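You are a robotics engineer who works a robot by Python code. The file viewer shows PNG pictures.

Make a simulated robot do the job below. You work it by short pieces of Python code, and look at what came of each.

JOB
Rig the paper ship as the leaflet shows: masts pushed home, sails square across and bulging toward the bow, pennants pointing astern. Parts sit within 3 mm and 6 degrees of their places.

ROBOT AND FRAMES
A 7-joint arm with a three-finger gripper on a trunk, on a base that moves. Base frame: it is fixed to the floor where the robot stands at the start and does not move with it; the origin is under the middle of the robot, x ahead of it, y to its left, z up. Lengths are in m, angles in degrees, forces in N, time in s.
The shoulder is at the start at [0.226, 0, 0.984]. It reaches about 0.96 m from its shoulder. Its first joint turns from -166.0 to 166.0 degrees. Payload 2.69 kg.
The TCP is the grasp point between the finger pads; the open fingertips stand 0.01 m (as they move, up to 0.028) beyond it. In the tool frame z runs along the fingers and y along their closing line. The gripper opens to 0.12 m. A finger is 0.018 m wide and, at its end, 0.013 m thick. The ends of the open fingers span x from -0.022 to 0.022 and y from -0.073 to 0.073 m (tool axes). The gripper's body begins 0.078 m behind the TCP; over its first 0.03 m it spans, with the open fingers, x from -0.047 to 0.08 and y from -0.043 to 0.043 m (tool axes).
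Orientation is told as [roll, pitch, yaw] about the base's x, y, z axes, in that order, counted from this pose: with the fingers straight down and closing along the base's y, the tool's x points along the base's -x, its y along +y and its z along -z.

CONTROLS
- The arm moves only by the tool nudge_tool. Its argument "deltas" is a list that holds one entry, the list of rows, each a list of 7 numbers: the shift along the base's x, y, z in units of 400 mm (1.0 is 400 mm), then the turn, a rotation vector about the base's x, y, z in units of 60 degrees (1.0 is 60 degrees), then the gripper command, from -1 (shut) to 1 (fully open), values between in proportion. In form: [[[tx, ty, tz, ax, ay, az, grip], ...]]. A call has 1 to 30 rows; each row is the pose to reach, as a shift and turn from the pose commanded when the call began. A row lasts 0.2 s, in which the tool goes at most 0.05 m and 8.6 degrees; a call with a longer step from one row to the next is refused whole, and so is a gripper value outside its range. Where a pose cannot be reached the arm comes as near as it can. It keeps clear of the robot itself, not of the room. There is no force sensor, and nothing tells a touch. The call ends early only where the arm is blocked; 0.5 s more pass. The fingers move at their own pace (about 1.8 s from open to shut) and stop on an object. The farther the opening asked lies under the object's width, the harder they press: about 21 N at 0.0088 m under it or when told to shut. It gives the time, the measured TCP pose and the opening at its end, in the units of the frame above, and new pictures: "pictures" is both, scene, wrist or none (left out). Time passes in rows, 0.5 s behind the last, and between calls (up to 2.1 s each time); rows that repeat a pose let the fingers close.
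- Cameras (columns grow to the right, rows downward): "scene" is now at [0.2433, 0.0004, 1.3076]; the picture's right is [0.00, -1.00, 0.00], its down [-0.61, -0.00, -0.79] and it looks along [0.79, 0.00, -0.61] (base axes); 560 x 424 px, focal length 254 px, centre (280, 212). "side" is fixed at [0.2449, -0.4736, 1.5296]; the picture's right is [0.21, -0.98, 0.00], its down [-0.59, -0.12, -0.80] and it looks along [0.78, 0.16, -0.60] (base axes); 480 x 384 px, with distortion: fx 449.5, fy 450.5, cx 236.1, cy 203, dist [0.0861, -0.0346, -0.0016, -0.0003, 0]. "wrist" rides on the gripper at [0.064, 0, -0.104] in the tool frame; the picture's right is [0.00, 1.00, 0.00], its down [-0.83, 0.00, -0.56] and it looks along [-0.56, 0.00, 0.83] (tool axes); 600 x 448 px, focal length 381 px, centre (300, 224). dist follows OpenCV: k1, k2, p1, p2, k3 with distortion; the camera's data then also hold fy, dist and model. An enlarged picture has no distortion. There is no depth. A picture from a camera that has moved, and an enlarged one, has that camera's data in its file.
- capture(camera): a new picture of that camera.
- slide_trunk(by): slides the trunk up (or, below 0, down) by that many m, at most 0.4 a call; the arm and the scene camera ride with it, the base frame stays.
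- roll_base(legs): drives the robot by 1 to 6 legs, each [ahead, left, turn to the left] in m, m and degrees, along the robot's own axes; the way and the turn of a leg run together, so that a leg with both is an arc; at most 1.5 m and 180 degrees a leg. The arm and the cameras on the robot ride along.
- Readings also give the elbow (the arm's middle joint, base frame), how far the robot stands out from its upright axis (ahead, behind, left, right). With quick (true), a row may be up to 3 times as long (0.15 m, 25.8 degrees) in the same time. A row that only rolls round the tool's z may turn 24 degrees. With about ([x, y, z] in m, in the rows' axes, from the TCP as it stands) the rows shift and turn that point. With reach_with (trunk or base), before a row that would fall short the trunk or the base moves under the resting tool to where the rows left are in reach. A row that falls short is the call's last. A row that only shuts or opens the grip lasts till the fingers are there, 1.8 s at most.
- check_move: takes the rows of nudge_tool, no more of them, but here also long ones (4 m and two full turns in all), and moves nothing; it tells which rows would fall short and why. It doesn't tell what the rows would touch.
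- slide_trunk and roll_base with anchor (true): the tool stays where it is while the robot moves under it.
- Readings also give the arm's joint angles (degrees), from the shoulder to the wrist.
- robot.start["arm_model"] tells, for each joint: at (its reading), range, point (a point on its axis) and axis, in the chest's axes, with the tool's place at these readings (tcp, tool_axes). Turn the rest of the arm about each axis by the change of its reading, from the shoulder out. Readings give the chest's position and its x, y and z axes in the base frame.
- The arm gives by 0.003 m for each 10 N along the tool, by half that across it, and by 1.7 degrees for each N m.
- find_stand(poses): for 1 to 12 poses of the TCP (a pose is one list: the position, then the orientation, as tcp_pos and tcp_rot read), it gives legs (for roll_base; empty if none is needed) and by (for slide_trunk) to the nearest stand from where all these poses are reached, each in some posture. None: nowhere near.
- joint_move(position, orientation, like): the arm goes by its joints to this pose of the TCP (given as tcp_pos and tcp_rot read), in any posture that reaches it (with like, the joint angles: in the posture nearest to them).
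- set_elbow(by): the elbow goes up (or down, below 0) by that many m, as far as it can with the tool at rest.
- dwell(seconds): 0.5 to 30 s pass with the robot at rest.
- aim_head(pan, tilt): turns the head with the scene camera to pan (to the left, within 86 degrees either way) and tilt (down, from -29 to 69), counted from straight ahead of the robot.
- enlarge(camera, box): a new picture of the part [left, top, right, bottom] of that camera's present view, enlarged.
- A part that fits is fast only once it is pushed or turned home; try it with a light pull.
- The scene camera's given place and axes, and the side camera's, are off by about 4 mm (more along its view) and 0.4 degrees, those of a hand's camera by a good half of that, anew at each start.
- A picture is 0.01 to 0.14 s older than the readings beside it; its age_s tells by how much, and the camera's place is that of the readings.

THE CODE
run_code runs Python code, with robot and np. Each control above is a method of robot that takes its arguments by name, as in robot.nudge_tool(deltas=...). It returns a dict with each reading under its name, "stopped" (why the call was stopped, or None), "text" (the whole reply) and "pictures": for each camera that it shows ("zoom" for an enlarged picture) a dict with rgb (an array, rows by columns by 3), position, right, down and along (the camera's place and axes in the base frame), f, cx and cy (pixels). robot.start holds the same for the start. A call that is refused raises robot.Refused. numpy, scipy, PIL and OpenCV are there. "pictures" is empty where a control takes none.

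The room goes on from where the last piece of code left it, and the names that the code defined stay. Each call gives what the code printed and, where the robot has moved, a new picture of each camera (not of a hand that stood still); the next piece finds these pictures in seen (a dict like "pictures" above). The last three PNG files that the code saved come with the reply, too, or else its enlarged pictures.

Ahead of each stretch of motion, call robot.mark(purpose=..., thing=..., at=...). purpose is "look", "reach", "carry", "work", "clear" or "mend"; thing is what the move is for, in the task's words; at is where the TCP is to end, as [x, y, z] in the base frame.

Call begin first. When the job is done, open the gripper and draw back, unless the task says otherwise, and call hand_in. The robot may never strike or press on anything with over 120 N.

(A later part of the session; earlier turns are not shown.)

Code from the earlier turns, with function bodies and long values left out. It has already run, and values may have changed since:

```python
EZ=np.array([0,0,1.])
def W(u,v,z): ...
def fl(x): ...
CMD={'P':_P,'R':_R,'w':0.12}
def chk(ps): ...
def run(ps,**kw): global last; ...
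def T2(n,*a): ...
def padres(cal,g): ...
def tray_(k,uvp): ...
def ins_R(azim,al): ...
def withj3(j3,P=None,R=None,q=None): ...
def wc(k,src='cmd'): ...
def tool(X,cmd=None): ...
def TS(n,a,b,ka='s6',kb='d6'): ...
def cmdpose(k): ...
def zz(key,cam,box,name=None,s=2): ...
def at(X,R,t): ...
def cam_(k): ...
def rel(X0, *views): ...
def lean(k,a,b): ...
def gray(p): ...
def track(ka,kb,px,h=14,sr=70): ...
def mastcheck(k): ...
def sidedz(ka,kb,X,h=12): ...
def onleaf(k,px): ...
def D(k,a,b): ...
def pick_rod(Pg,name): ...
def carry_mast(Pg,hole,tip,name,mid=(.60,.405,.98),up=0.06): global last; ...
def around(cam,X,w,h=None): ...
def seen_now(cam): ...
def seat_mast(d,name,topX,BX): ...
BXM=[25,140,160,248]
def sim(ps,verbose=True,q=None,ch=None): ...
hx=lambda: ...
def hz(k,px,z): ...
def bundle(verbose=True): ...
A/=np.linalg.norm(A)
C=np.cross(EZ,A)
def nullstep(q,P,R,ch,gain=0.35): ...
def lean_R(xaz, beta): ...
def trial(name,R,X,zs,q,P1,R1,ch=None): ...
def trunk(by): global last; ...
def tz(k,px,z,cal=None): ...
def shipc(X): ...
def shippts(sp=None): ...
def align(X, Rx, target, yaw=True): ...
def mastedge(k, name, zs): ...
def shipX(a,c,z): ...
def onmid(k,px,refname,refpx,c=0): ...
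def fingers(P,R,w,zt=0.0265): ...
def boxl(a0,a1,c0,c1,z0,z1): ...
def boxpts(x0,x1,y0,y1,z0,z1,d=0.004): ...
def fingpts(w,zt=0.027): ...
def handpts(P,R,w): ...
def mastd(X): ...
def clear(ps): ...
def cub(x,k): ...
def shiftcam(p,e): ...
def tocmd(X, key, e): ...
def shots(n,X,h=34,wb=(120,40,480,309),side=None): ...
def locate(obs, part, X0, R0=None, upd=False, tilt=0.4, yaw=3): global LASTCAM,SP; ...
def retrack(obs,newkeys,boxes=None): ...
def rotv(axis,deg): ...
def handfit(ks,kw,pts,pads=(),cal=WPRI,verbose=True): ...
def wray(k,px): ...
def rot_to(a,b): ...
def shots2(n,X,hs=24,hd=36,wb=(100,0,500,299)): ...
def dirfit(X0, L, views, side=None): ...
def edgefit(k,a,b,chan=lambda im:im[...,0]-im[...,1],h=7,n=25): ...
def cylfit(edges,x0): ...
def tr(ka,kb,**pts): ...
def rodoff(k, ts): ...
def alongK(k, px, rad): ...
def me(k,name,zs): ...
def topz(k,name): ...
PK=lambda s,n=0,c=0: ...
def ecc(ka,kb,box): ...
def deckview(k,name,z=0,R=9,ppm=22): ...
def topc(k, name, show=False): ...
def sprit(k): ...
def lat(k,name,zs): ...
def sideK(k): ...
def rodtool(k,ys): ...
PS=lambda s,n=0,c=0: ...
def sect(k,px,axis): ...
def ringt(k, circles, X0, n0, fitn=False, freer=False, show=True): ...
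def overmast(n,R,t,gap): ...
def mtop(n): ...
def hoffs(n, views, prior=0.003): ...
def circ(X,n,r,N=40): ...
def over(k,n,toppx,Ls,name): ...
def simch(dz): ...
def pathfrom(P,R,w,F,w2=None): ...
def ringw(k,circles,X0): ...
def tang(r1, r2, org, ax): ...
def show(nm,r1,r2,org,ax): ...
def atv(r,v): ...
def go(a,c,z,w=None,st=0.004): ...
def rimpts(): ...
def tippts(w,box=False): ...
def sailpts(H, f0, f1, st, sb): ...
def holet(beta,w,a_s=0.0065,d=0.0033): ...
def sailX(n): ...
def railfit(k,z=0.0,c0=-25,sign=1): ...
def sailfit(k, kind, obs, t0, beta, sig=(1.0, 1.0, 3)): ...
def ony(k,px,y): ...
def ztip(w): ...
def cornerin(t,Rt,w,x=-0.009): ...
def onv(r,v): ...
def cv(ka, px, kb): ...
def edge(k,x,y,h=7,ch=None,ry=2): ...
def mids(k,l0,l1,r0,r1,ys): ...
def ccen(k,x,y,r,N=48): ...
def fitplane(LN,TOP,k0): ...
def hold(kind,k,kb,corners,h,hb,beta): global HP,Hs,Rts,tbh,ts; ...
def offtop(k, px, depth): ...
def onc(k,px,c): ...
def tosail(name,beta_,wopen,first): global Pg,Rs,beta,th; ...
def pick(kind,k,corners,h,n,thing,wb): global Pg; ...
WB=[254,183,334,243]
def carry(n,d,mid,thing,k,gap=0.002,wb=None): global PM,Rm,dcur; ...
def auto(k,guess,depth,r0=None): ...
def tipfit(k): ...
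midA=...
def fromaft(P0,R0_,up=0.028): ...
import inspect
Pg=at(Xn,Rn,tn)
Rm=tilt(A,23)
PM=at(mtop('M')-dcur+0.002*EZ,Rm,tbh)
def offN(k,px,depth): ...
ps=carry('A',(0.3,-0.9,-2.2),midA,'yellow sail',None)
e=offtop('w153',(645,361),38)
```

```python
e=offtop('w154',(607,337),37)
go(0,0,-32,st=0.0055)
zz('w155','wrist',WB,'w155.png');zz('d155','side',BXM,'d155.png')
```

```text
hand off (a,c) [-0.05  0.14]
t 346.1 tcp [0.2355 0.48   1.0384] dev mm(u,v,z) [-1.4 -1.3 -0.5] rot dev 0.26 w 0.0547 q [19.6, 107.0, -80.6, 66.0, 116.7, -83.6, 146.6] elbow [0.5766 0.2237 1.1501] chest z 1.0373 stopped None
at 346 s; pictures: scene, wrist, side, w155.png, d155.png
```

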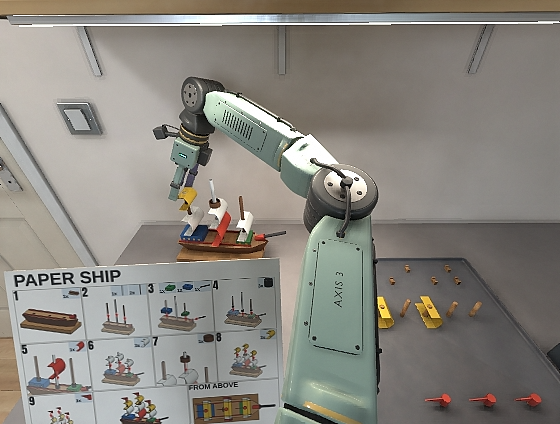

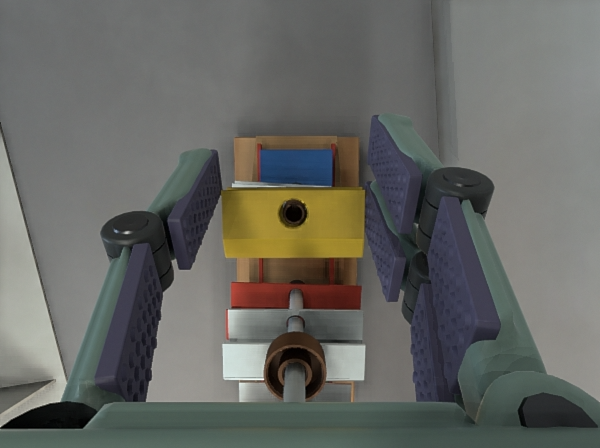

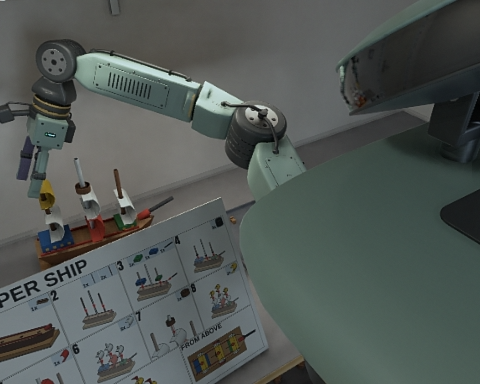

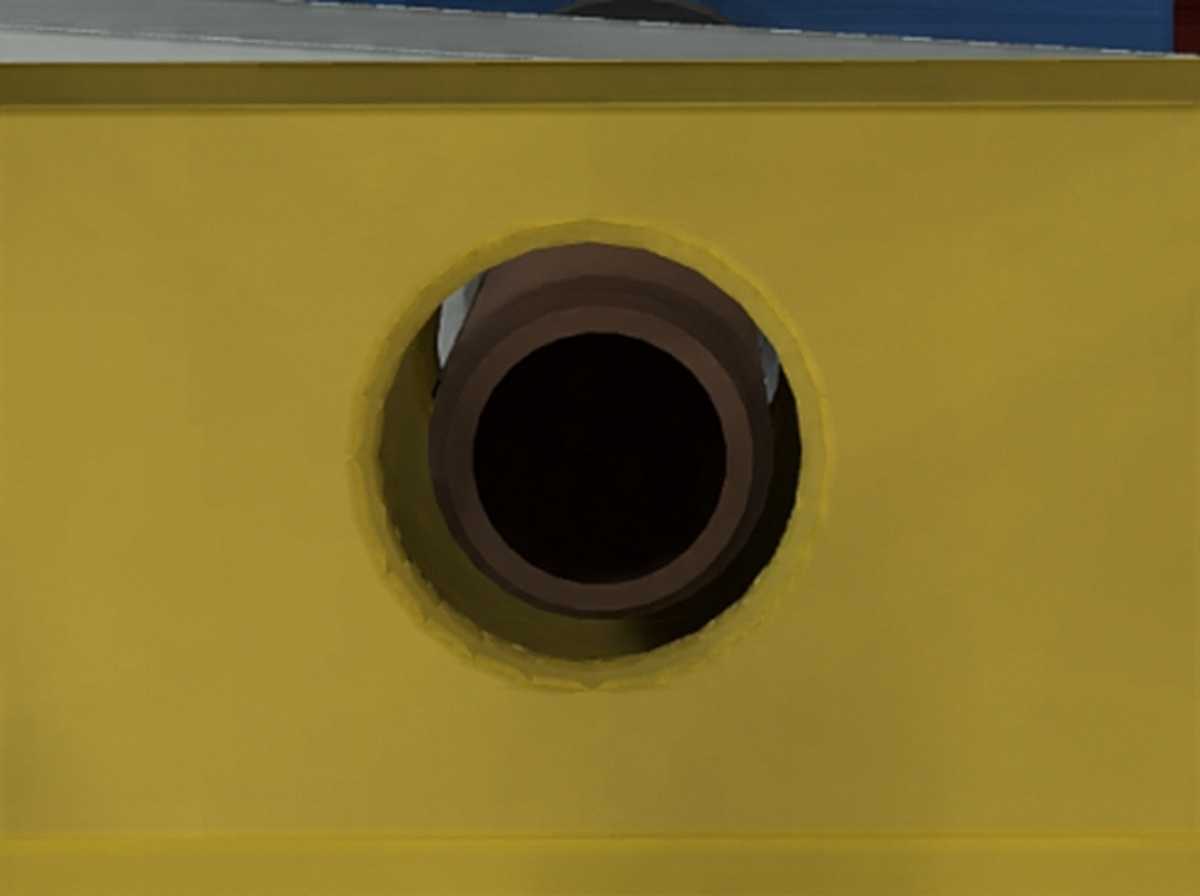

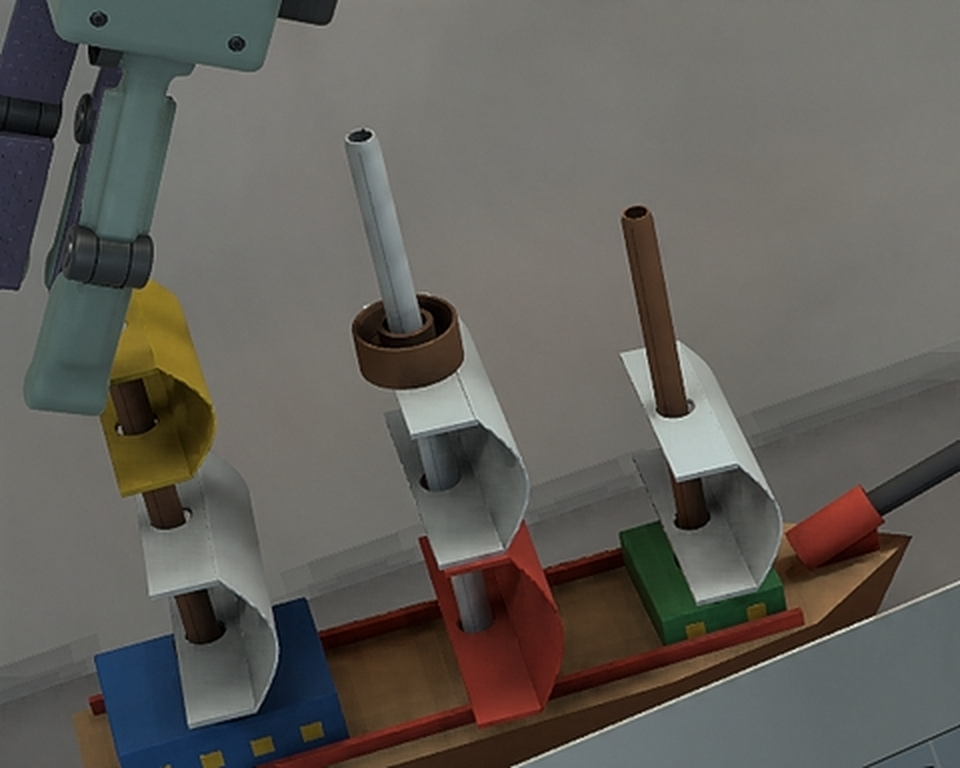

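```python
e=offtop('w155',(599.5,457.5),5)
P=CMD['P']-(0.7*e[0]*A+0.5*e[1]*C)/1000;w=CMD['w']
run([(P-z/1000*EZ,Rm,w) for z in (3,7,12,17)])
zz('w156','wrist',WB,'w156.png')
```

```text
hand off (a,c) [-0.74 -0.11]
t 347.3 tcp [0.2373 0.4787 1.0203] dev mm(u,v,z) [-0.1 -2.6 -1.6] rot dev 0.28 w 0.0547 q [20.6, 105.5, -80.9, 68.3, 115.6, -82.2, 147.2] elbow [0.586 0.22  1.14 ] chest z 1.0373 stopped None
at 347 s; pictures: scene, wrist, side, w156.png
```

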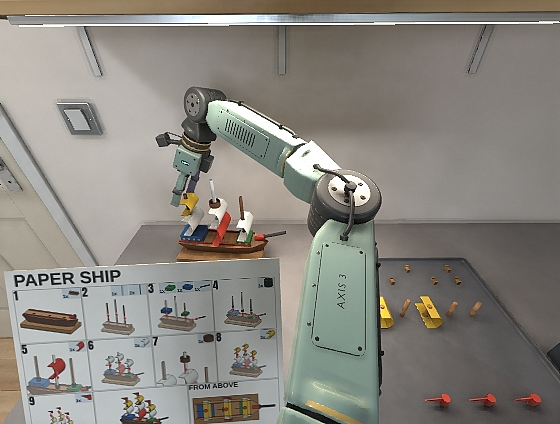

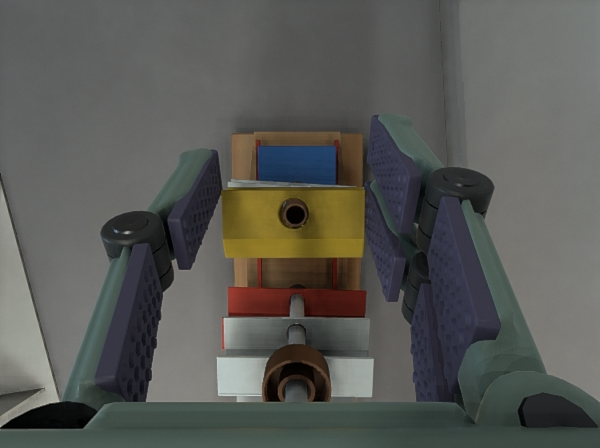

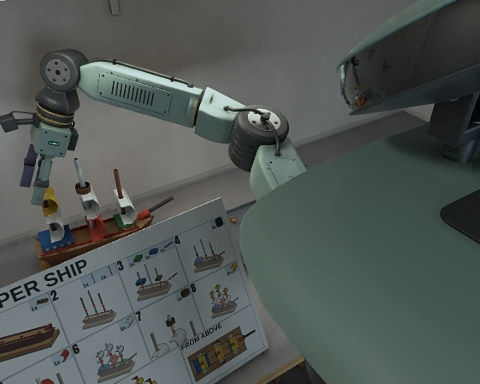

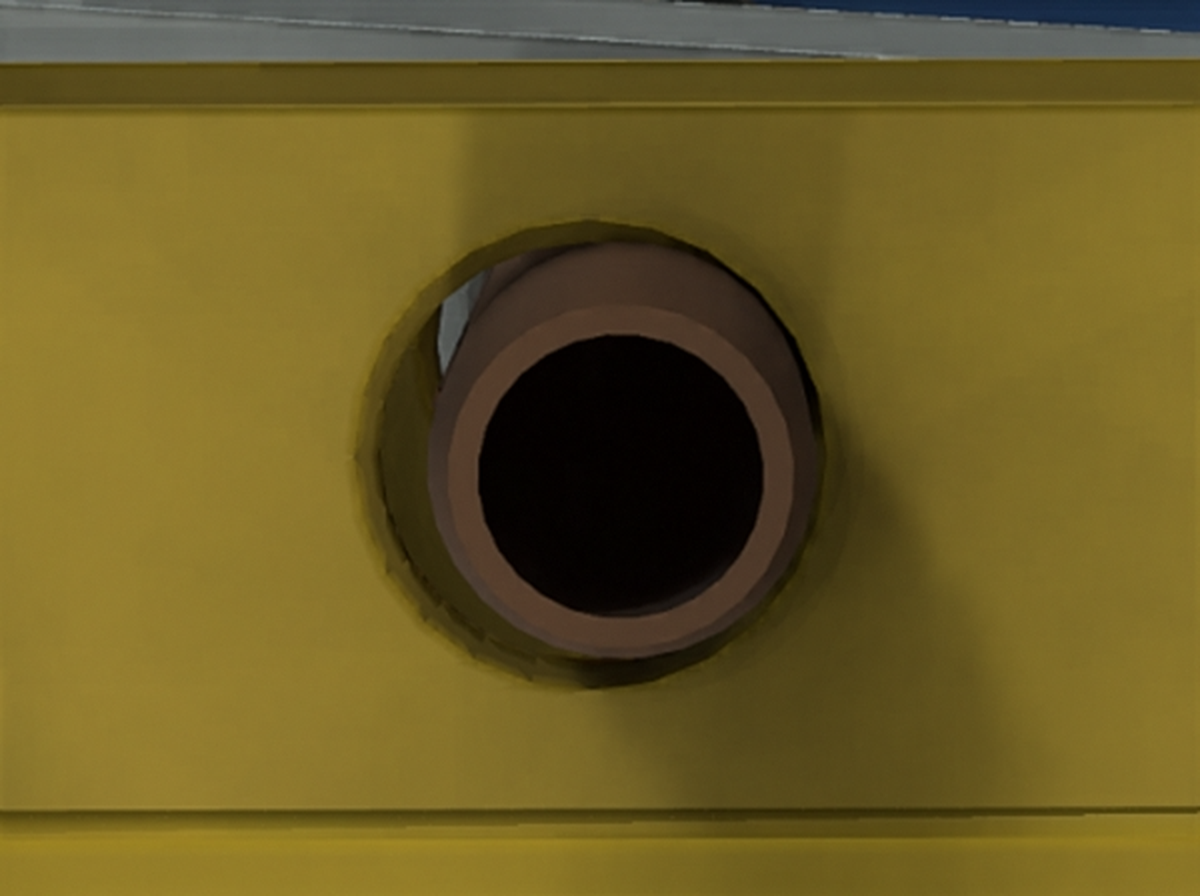

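```python
e=offtop('w156',(621,476),-11)
P=CMD['P']-(0.6*e[0]*A+0.7*e[1]*C)/1000
ps=[(P-z/1000*EZ,Rm,w) for z in (3,8,13,16)];clear(ps)
run(ps)
zz('w157','wrist',WB,'w157.png');zz('d157','side',BXM,'d157.png')
```

```text
hand off (a,c) [ 0.42 -0.88]
hand: leaflet 0.250 masts mm {'A': np.float64(19.2), 'M': np.float64(9.3), 'F': np.float64(88.0)} lowest z 0.9718
t 348.5 tcp [0.2367 0.4803 1.0052] dev mm(u,v,z) [-0.6 -1.6 -0.7] rot dev 0.28 w 0.0547 q [21.0, 105.0, -82.5, 69.4, 115.8, -80.3, 146.9] elbow [0.5892 0.2213 1.1348] chest z 1.0368 stopped None
at 349 s; pictures: scene, wrist, side, w157.png, d157.png
```

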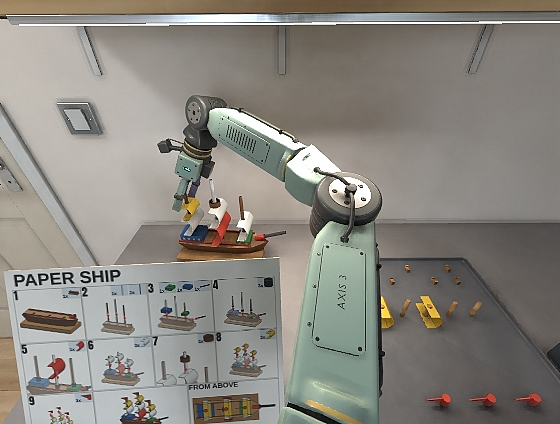

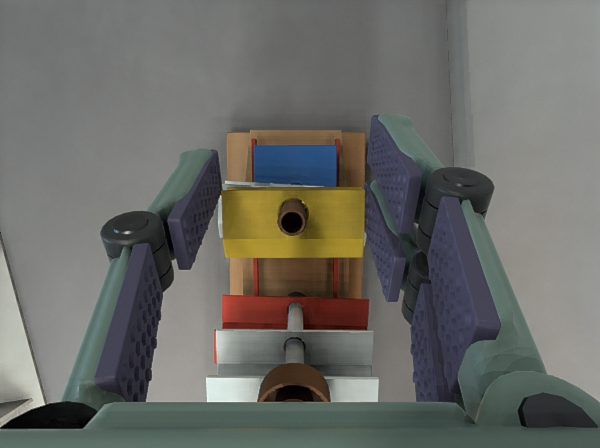

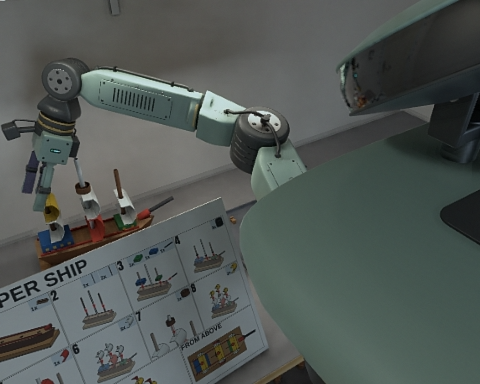

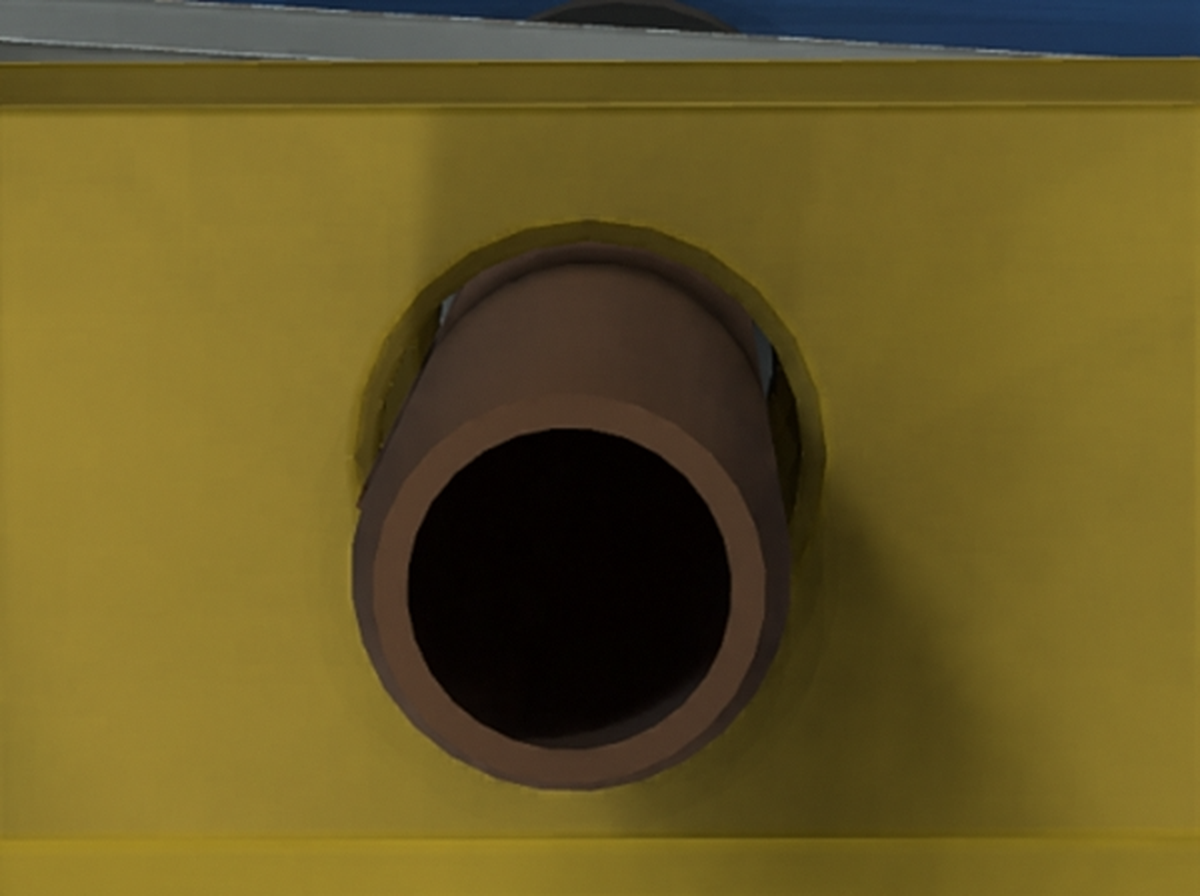

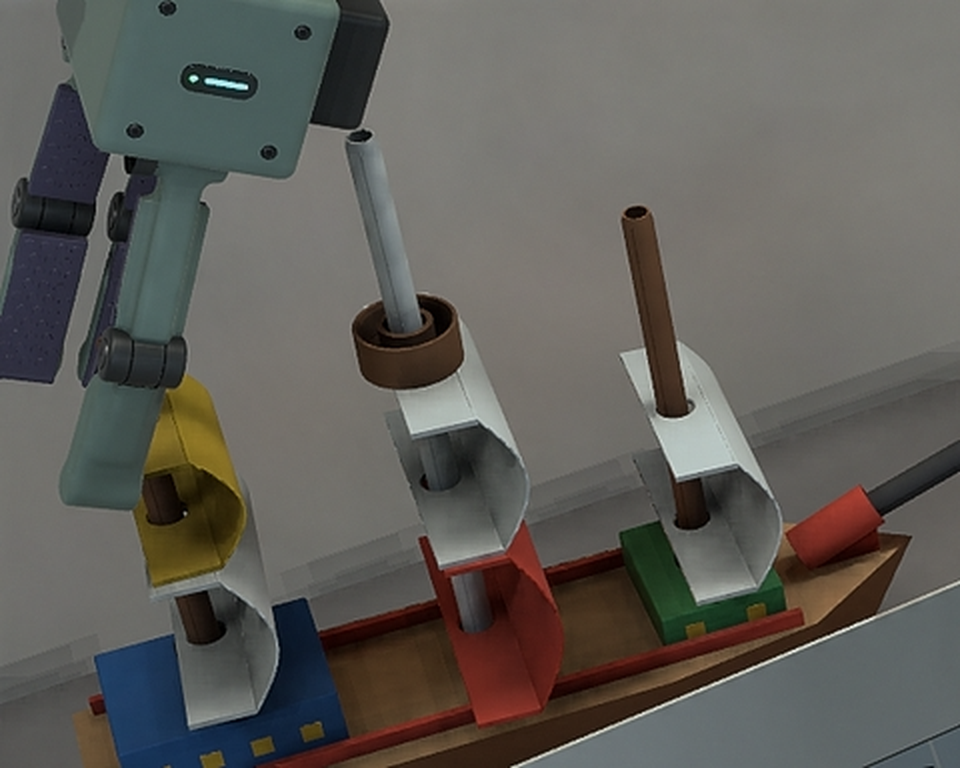

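```python
sv_=dict(CMD);CMD.update(w=0.066);P0=CMD['P'].copy()
ps=tosail('y2',33,0.065,[(P0+0.05*EZ,Rm),(P0+0.056*EZ-0.06*C,Rm),(P0+0.05*EZ-0.095*C+0.04*A,Rm),(P0+0.05*EZ-0.10*C+0.19*A,Rm)])
print([(np.round(shipc(p[0])*1000)).astype(int).tolist() for p in ps])
CMD.update(sv_)
```

```text
sim: n 19 q [ 93.  83. -80. 100. 117. -96. 101.] elbow [ 0.8566 -0.1012  0.9972] min elbow z 0.997 leaf 0.105 err 0.0000 wrist top 1.271 margin 12
hand: leaflet 0.092 masts mm {'A': np.float64(15.3), 'M': np.float64(31.8), 'F': np.float64(47.9)} lowest z 0.8283
every row is in reach
[[-82, 2, 189], [-82, -34, 199], [-67, -71, 199], [-32, -93, 195], [12, -94, 195], [55, -96, 195], [99, -97, 195], [140, -103, 184], [180, -111, 169], [220, -118, 154], [260, -125, 139], [300, -133, 123], [340, -140, 108], [381, -148, 93], [411, -159, 69], [427, -175, 32], [427, -175, 14], [427, -175, 6], [427, -175, 2]]
at 349 s; pictures: scene, wrist, side
```

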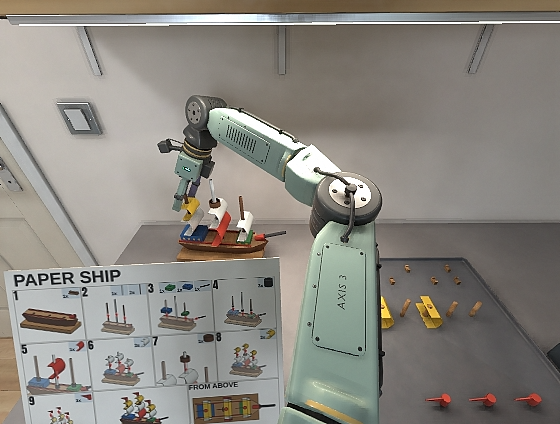

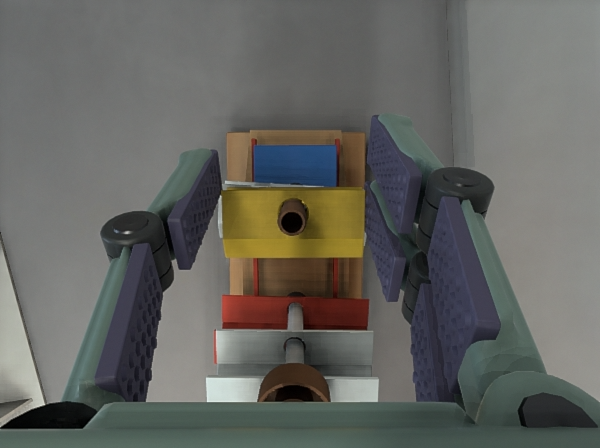

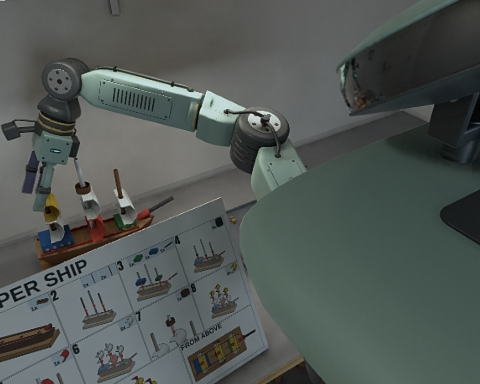

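```python
robot.mark(purpose='clear',thing='yellow sail',at=fl(P0+0.05*EZ))
run([(P0,Rm,0.066)])
zz('w158','wrist',[180,120,420,299],'w158.png');zz('d158','side',BXM,'d158.png');print([topc('d158',n) for n in 'MF'])
```

```text
t 349.3 tcp [0.2368 0.4803 1.0051] dev mm(u,v,z) [-0.5 -1.6 -0.8] rot dev 0.28 w 0.0656 q [21.1, 105.0, -82.5, 69.4, 115.8, -80.3, 146.9] elbow [0.5892 0.2213 1.1348] chest z 1.0368 stopped None
[(-0.28, -0.29), (-0.44, 0.44)]
at 349 s; pictures: scene, wrist, side, w158.png, d158.png
```

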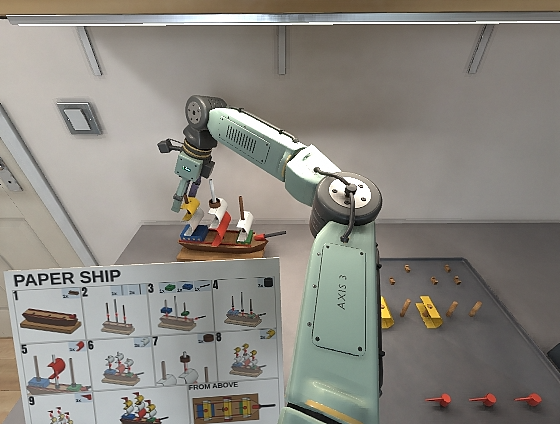

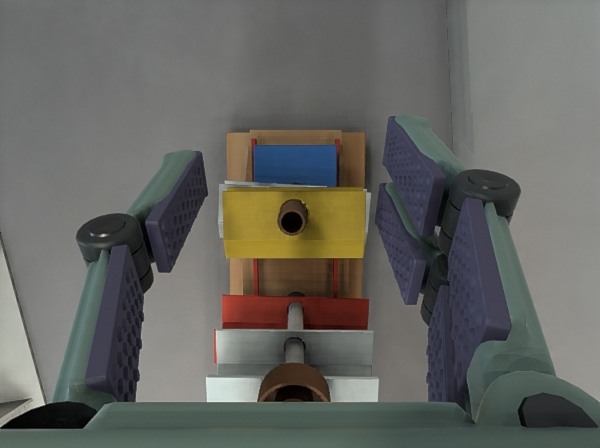

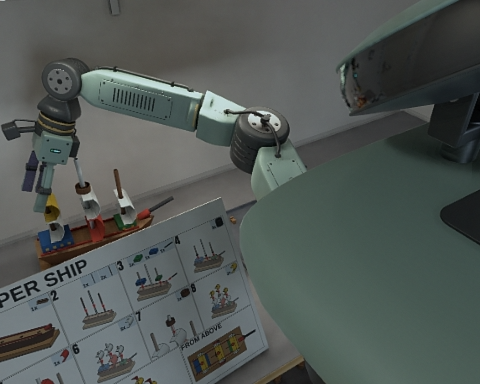

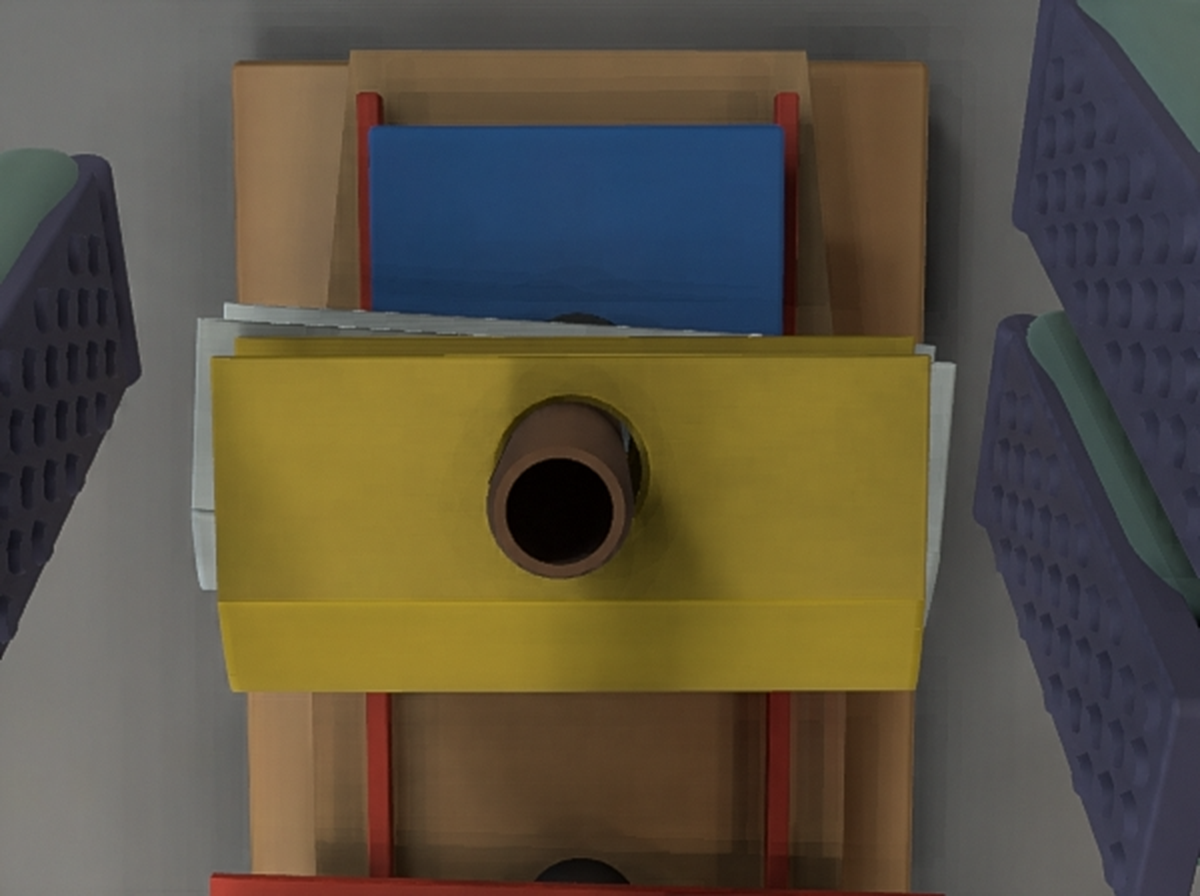

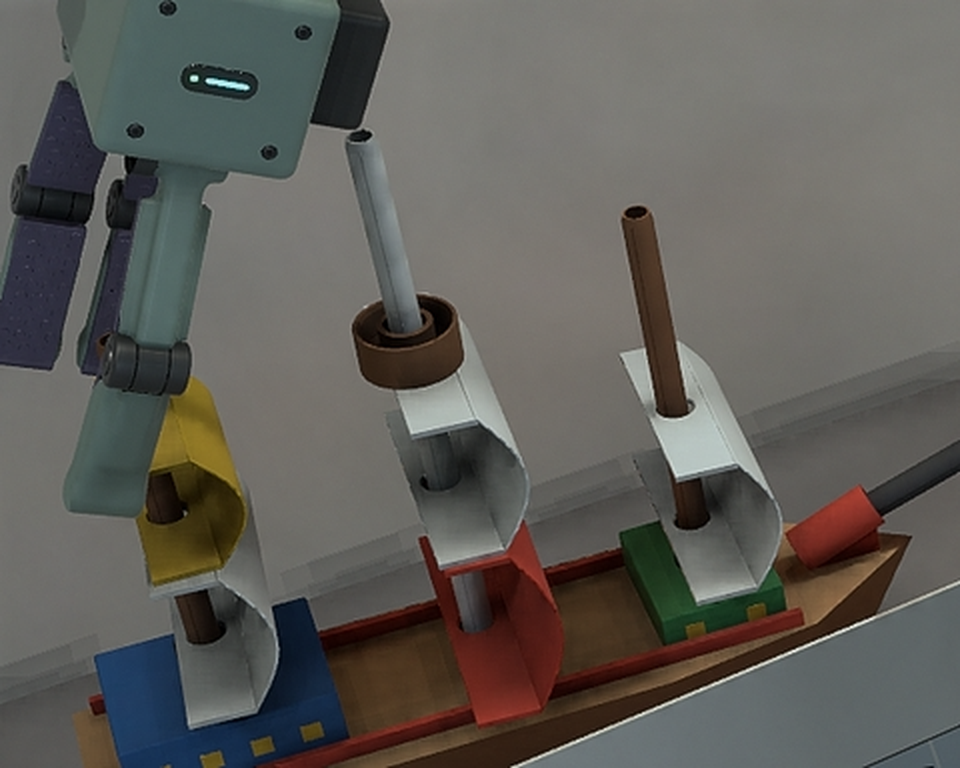

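```python
zz('d158b','side',[38,205,72,232],'d158b.png')
print(onc('d158',(151,598),-36.15),onc('d158',(219,585),-36.15),onc('d158',(152,584),-31.75),onc('d158',(220,571),-31.75))
```

```text
[-88.3 -36.1  83.5] [-69.9 -36.1  81.6] [-87.  -31.7  85. ] [-68.6 -31.7  83.2]
at 349 s; pictures: d158b.png
```

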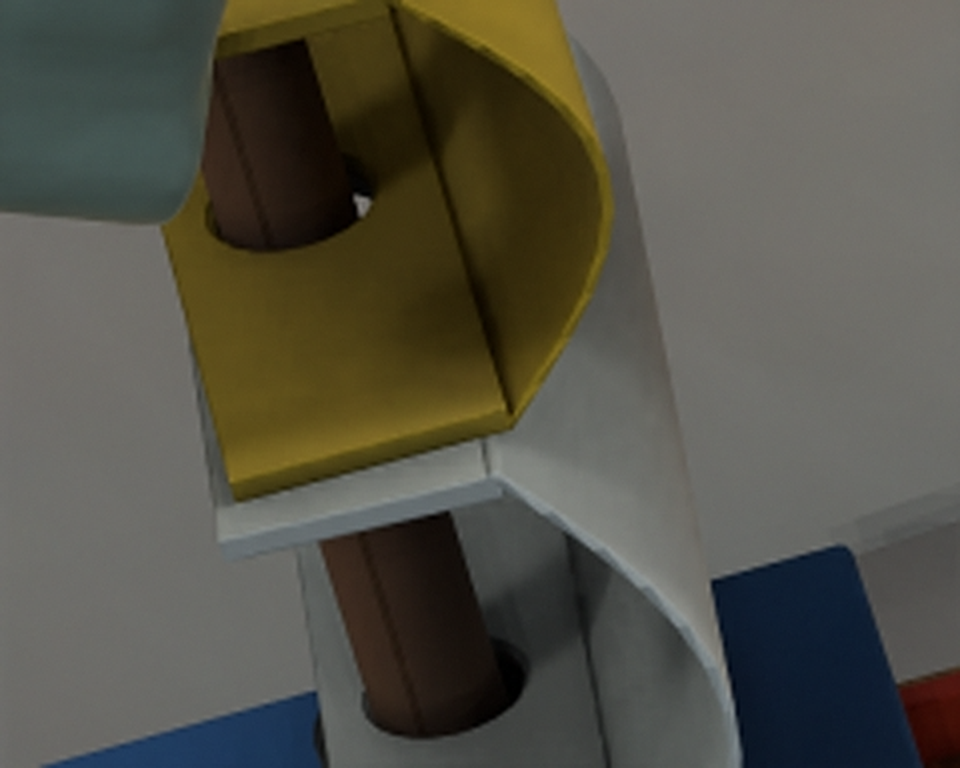

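```python
robot.mark(purpose='reach',thing='yellow sail',at=fl(Pg))
run(ps)
zz('w159','wrist',[120,90,480,359],'w159.png');zz('d159','side',BXM,'d159.png')
print([topc('d159',n) for n in 'AMF'])
```

```text
t 353.5 tcp [0.7256 0.2538 0.8627] dev mm(u,v,z) [-0.4 -1.3 -0.2] rot dev 0.22 w 0.0656 q [92.5, 77.9, -76.0, 100.7, 113.6, -100.4, 103.2] elbow [ 0.8525 -0.0932  0.9708] chest z 1.0348 stopped None
[(-0.6, 0.02), (-0.28, -0.3), (-0.45, 0.42)]
at 354 s; pictures: scene, wrist, side, w159.png, d159.png
```

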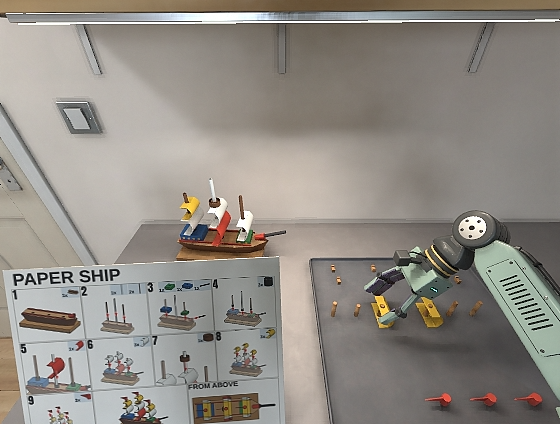

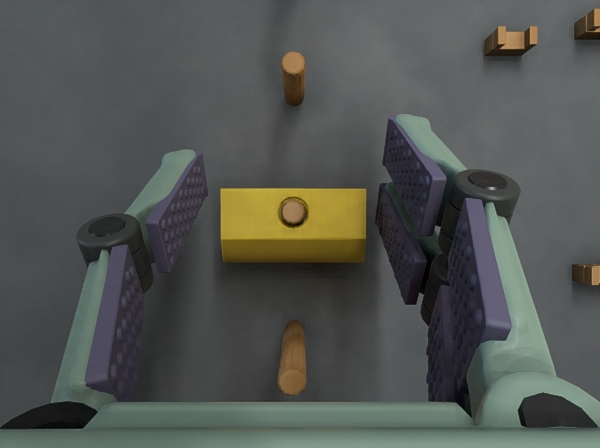

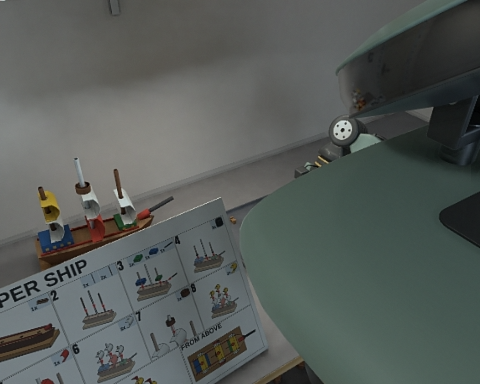

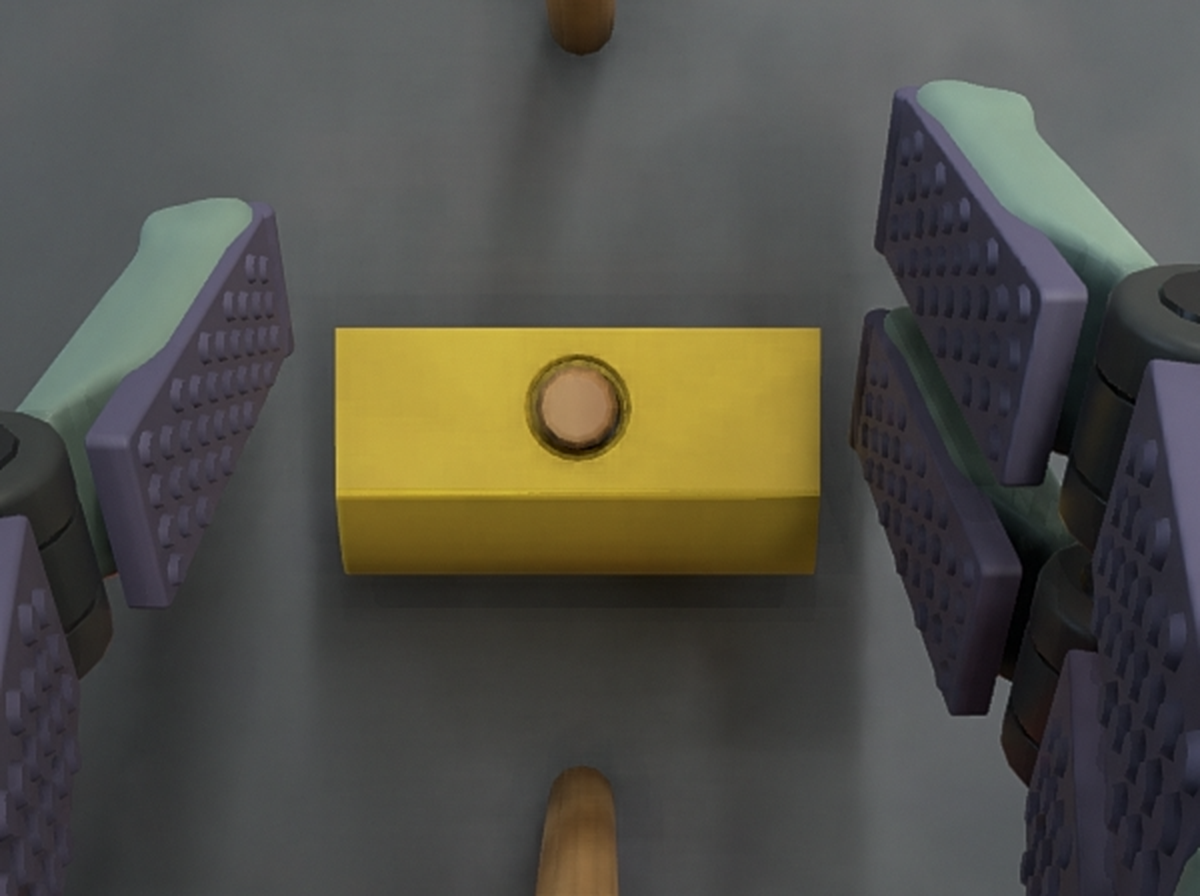

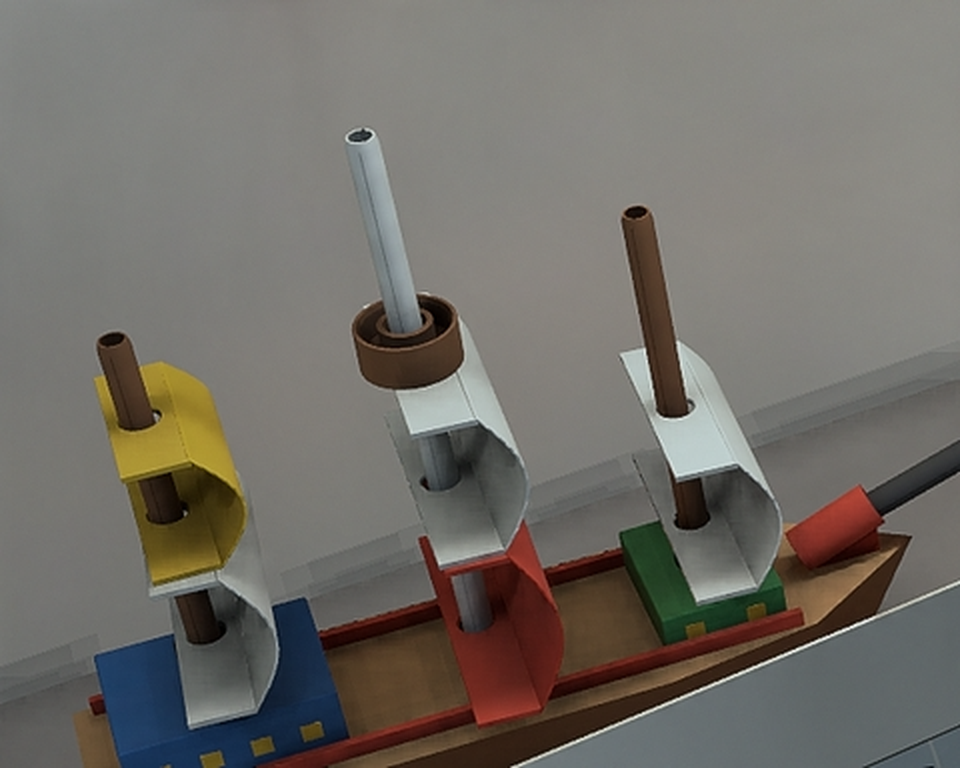

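```python
pick('y','w159',[(335,328),(821,328),(336,495),(820,495)],(578,407),160,'yellow sail',WB)
```

```text
hole in tool mm [-12.1   -0.18  17.15] roll,pitch,yaw [-0.01  0.05 -0.  ] res 1.5
[-6.7  0.2 -4.7] [0.2 0.1 1.3]
t 354.4 tcp [0.726  0.2549 0.8638] dev mm(u,v,z) [-0.2 -0.3 -0.2] rot dev 0.26 w 0.0548 q [92.4, 78.0, -75.9, 100.7, 113.7, -100.4, 103.3] elbow [ 0.8528 -0.0961  0.9679] chest z 1.0348 stopped None
t 355.7 tcp [0.7252 0.2554 0.9107] dev mm(u,v,z) [-1.   0.2  0.7] rot dev 0.22 w 0.0548 q [92.3, 85.1, -75.0, 99.7, 120.7, -99.6, 104.0] elbow [ 0.8587 -0.0912  1.0136] chest z 1.0343 stopped None
at 356 s; pictures: scene, wrist, side, w160.png, w160b.png
```

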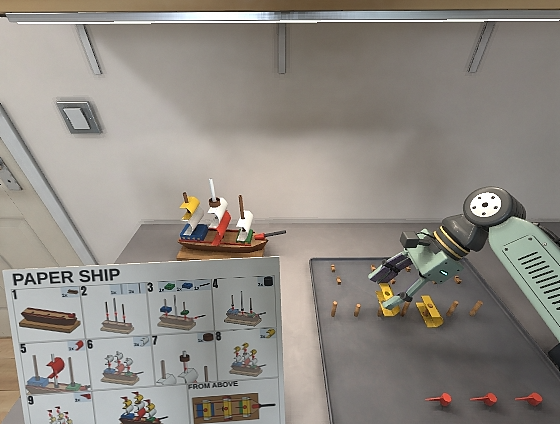

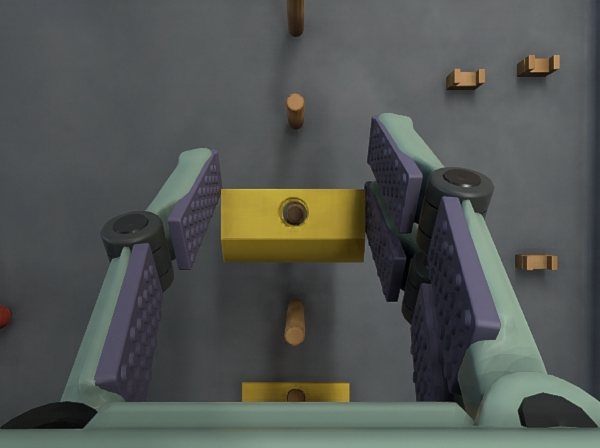

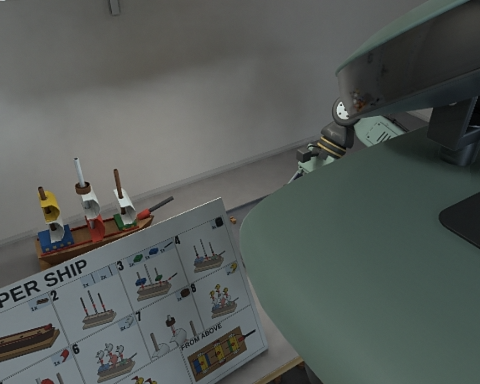

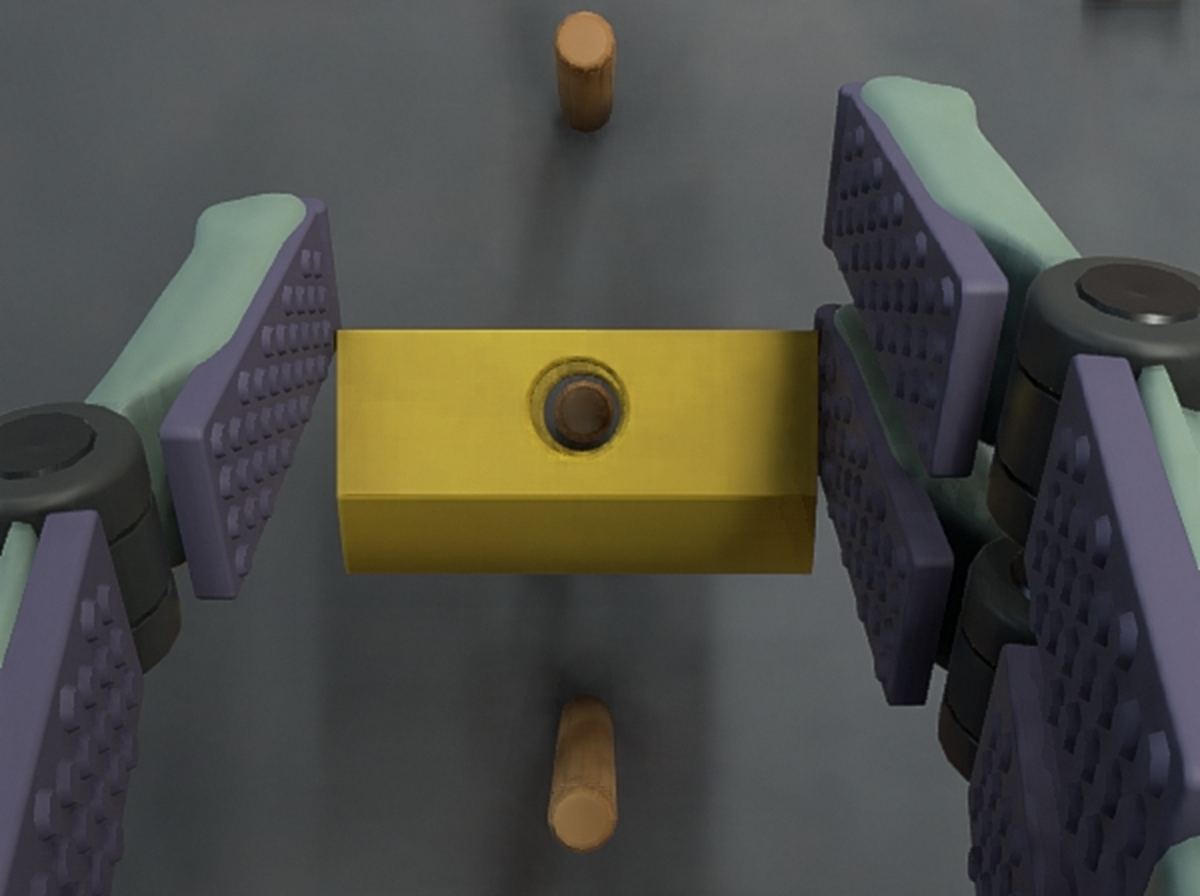

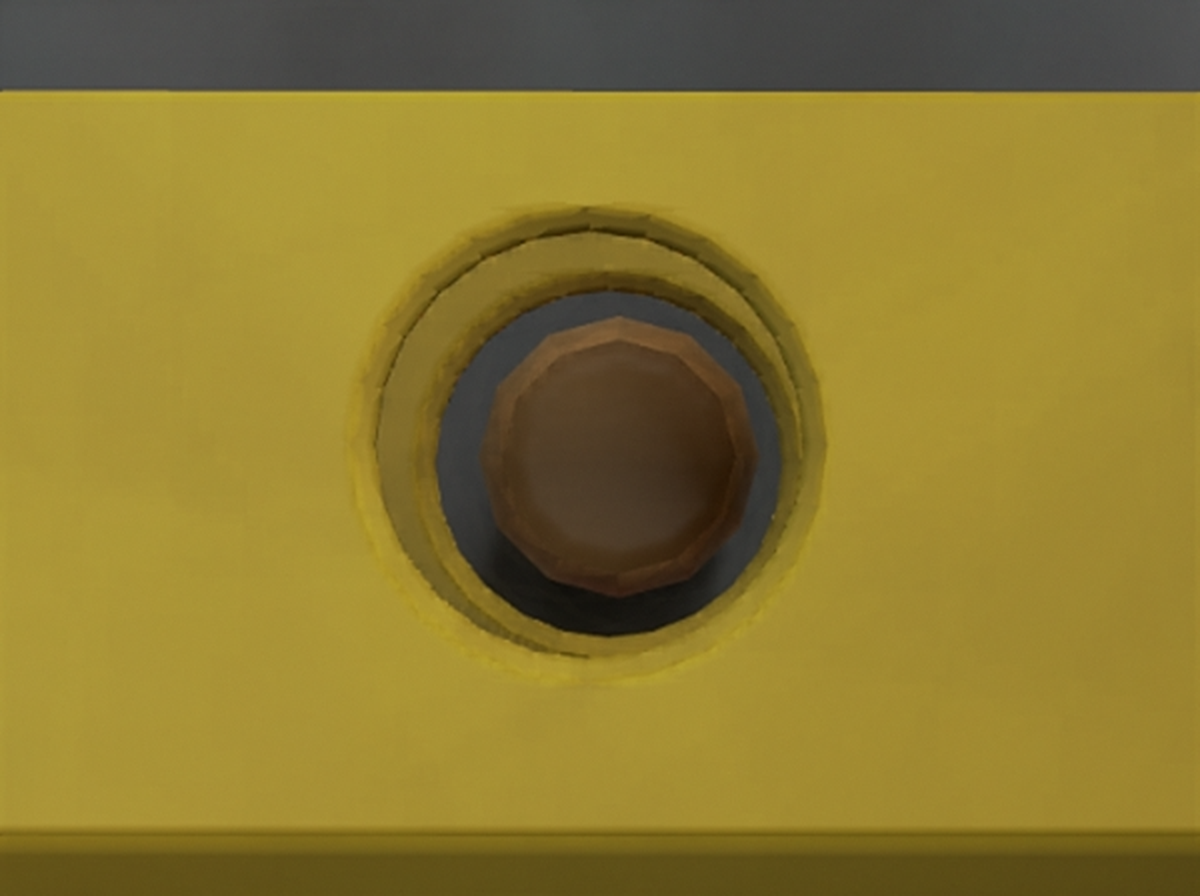

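```python
hold('y','w160','w160b',[(337,330),(818,331),(339,495),(817,495)],(590,444),(609.5,463),33)
midF=[lambda P:W(0.64,0.38,1.04),lambda P:P+0.1*A+0.008*EZ-0.005*C,lambda P:P+0.03*A+0.011*EZ]
ps=carry('F',(0.3,-0.9,-2.2),midF,'yellow sail',None,gap=0.0035);chk(ps)
clear([(PM-0.078*EZ,Rm,0.066)])
robot.mark(purpose='carry',thing='yellow sail',at=fl(PM-0.076*EZ))
run(ps)
zz('w161','wrist',WB,'w161.png');zz('d161','side',BXM,'d161.png')
```

```text
hole in tool mm [-13.13  -0.24  18.5 ] roll,pitch,yaw [ 0.08 -0.06 -0.04] res 2.0
sim: n 14 q [ 41. 107. -75.  75. 126. -85. 136.] elbow [0.6966 0.165  1.1457] min elbow z 1.032 leaf 0.187 err 0.0000 wrist top 1.280 margin 15
hand: leaflet 0.187 masts mm {'A': np.float64(125.4), 'M': np.float64(42.3), 'F': np.float64(36.9)} lowest z 0.9069
[[412, -159, 23], [392, -135, 47], [372, -110, 71], [352, -86, 95], [332, -62, 119], [297, -48, 130], [261, -35, 139], [225, -22, 148], [188, -10, 157], [150, -2, 163], [111, 1, 164], [71, 1, 163], [71, 1, 158], [71, 1, 154]]
every row is in reach
hand: leaflet 0.223 masts mm {'A': np.float64(115.5), 'M': np.float64(46.1), 'F': np.float64(26.6)} lowest z 0.9591
t 358.8 tcp [0.3883 0.4666 1.0713] dev mm(u,v,z) [-0.5  0.6 -0.5] rot dev 0.32 w 0.0548 q [41.1, 106.1, -74.2, 74.6, 125.6, -85.6, 136.6] elbow [0.6948 0.1665 1.1442] chest z 1.0356 stopped None
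at 359 s; pictures: scene, wrist, side, w161.png, d161.png
```

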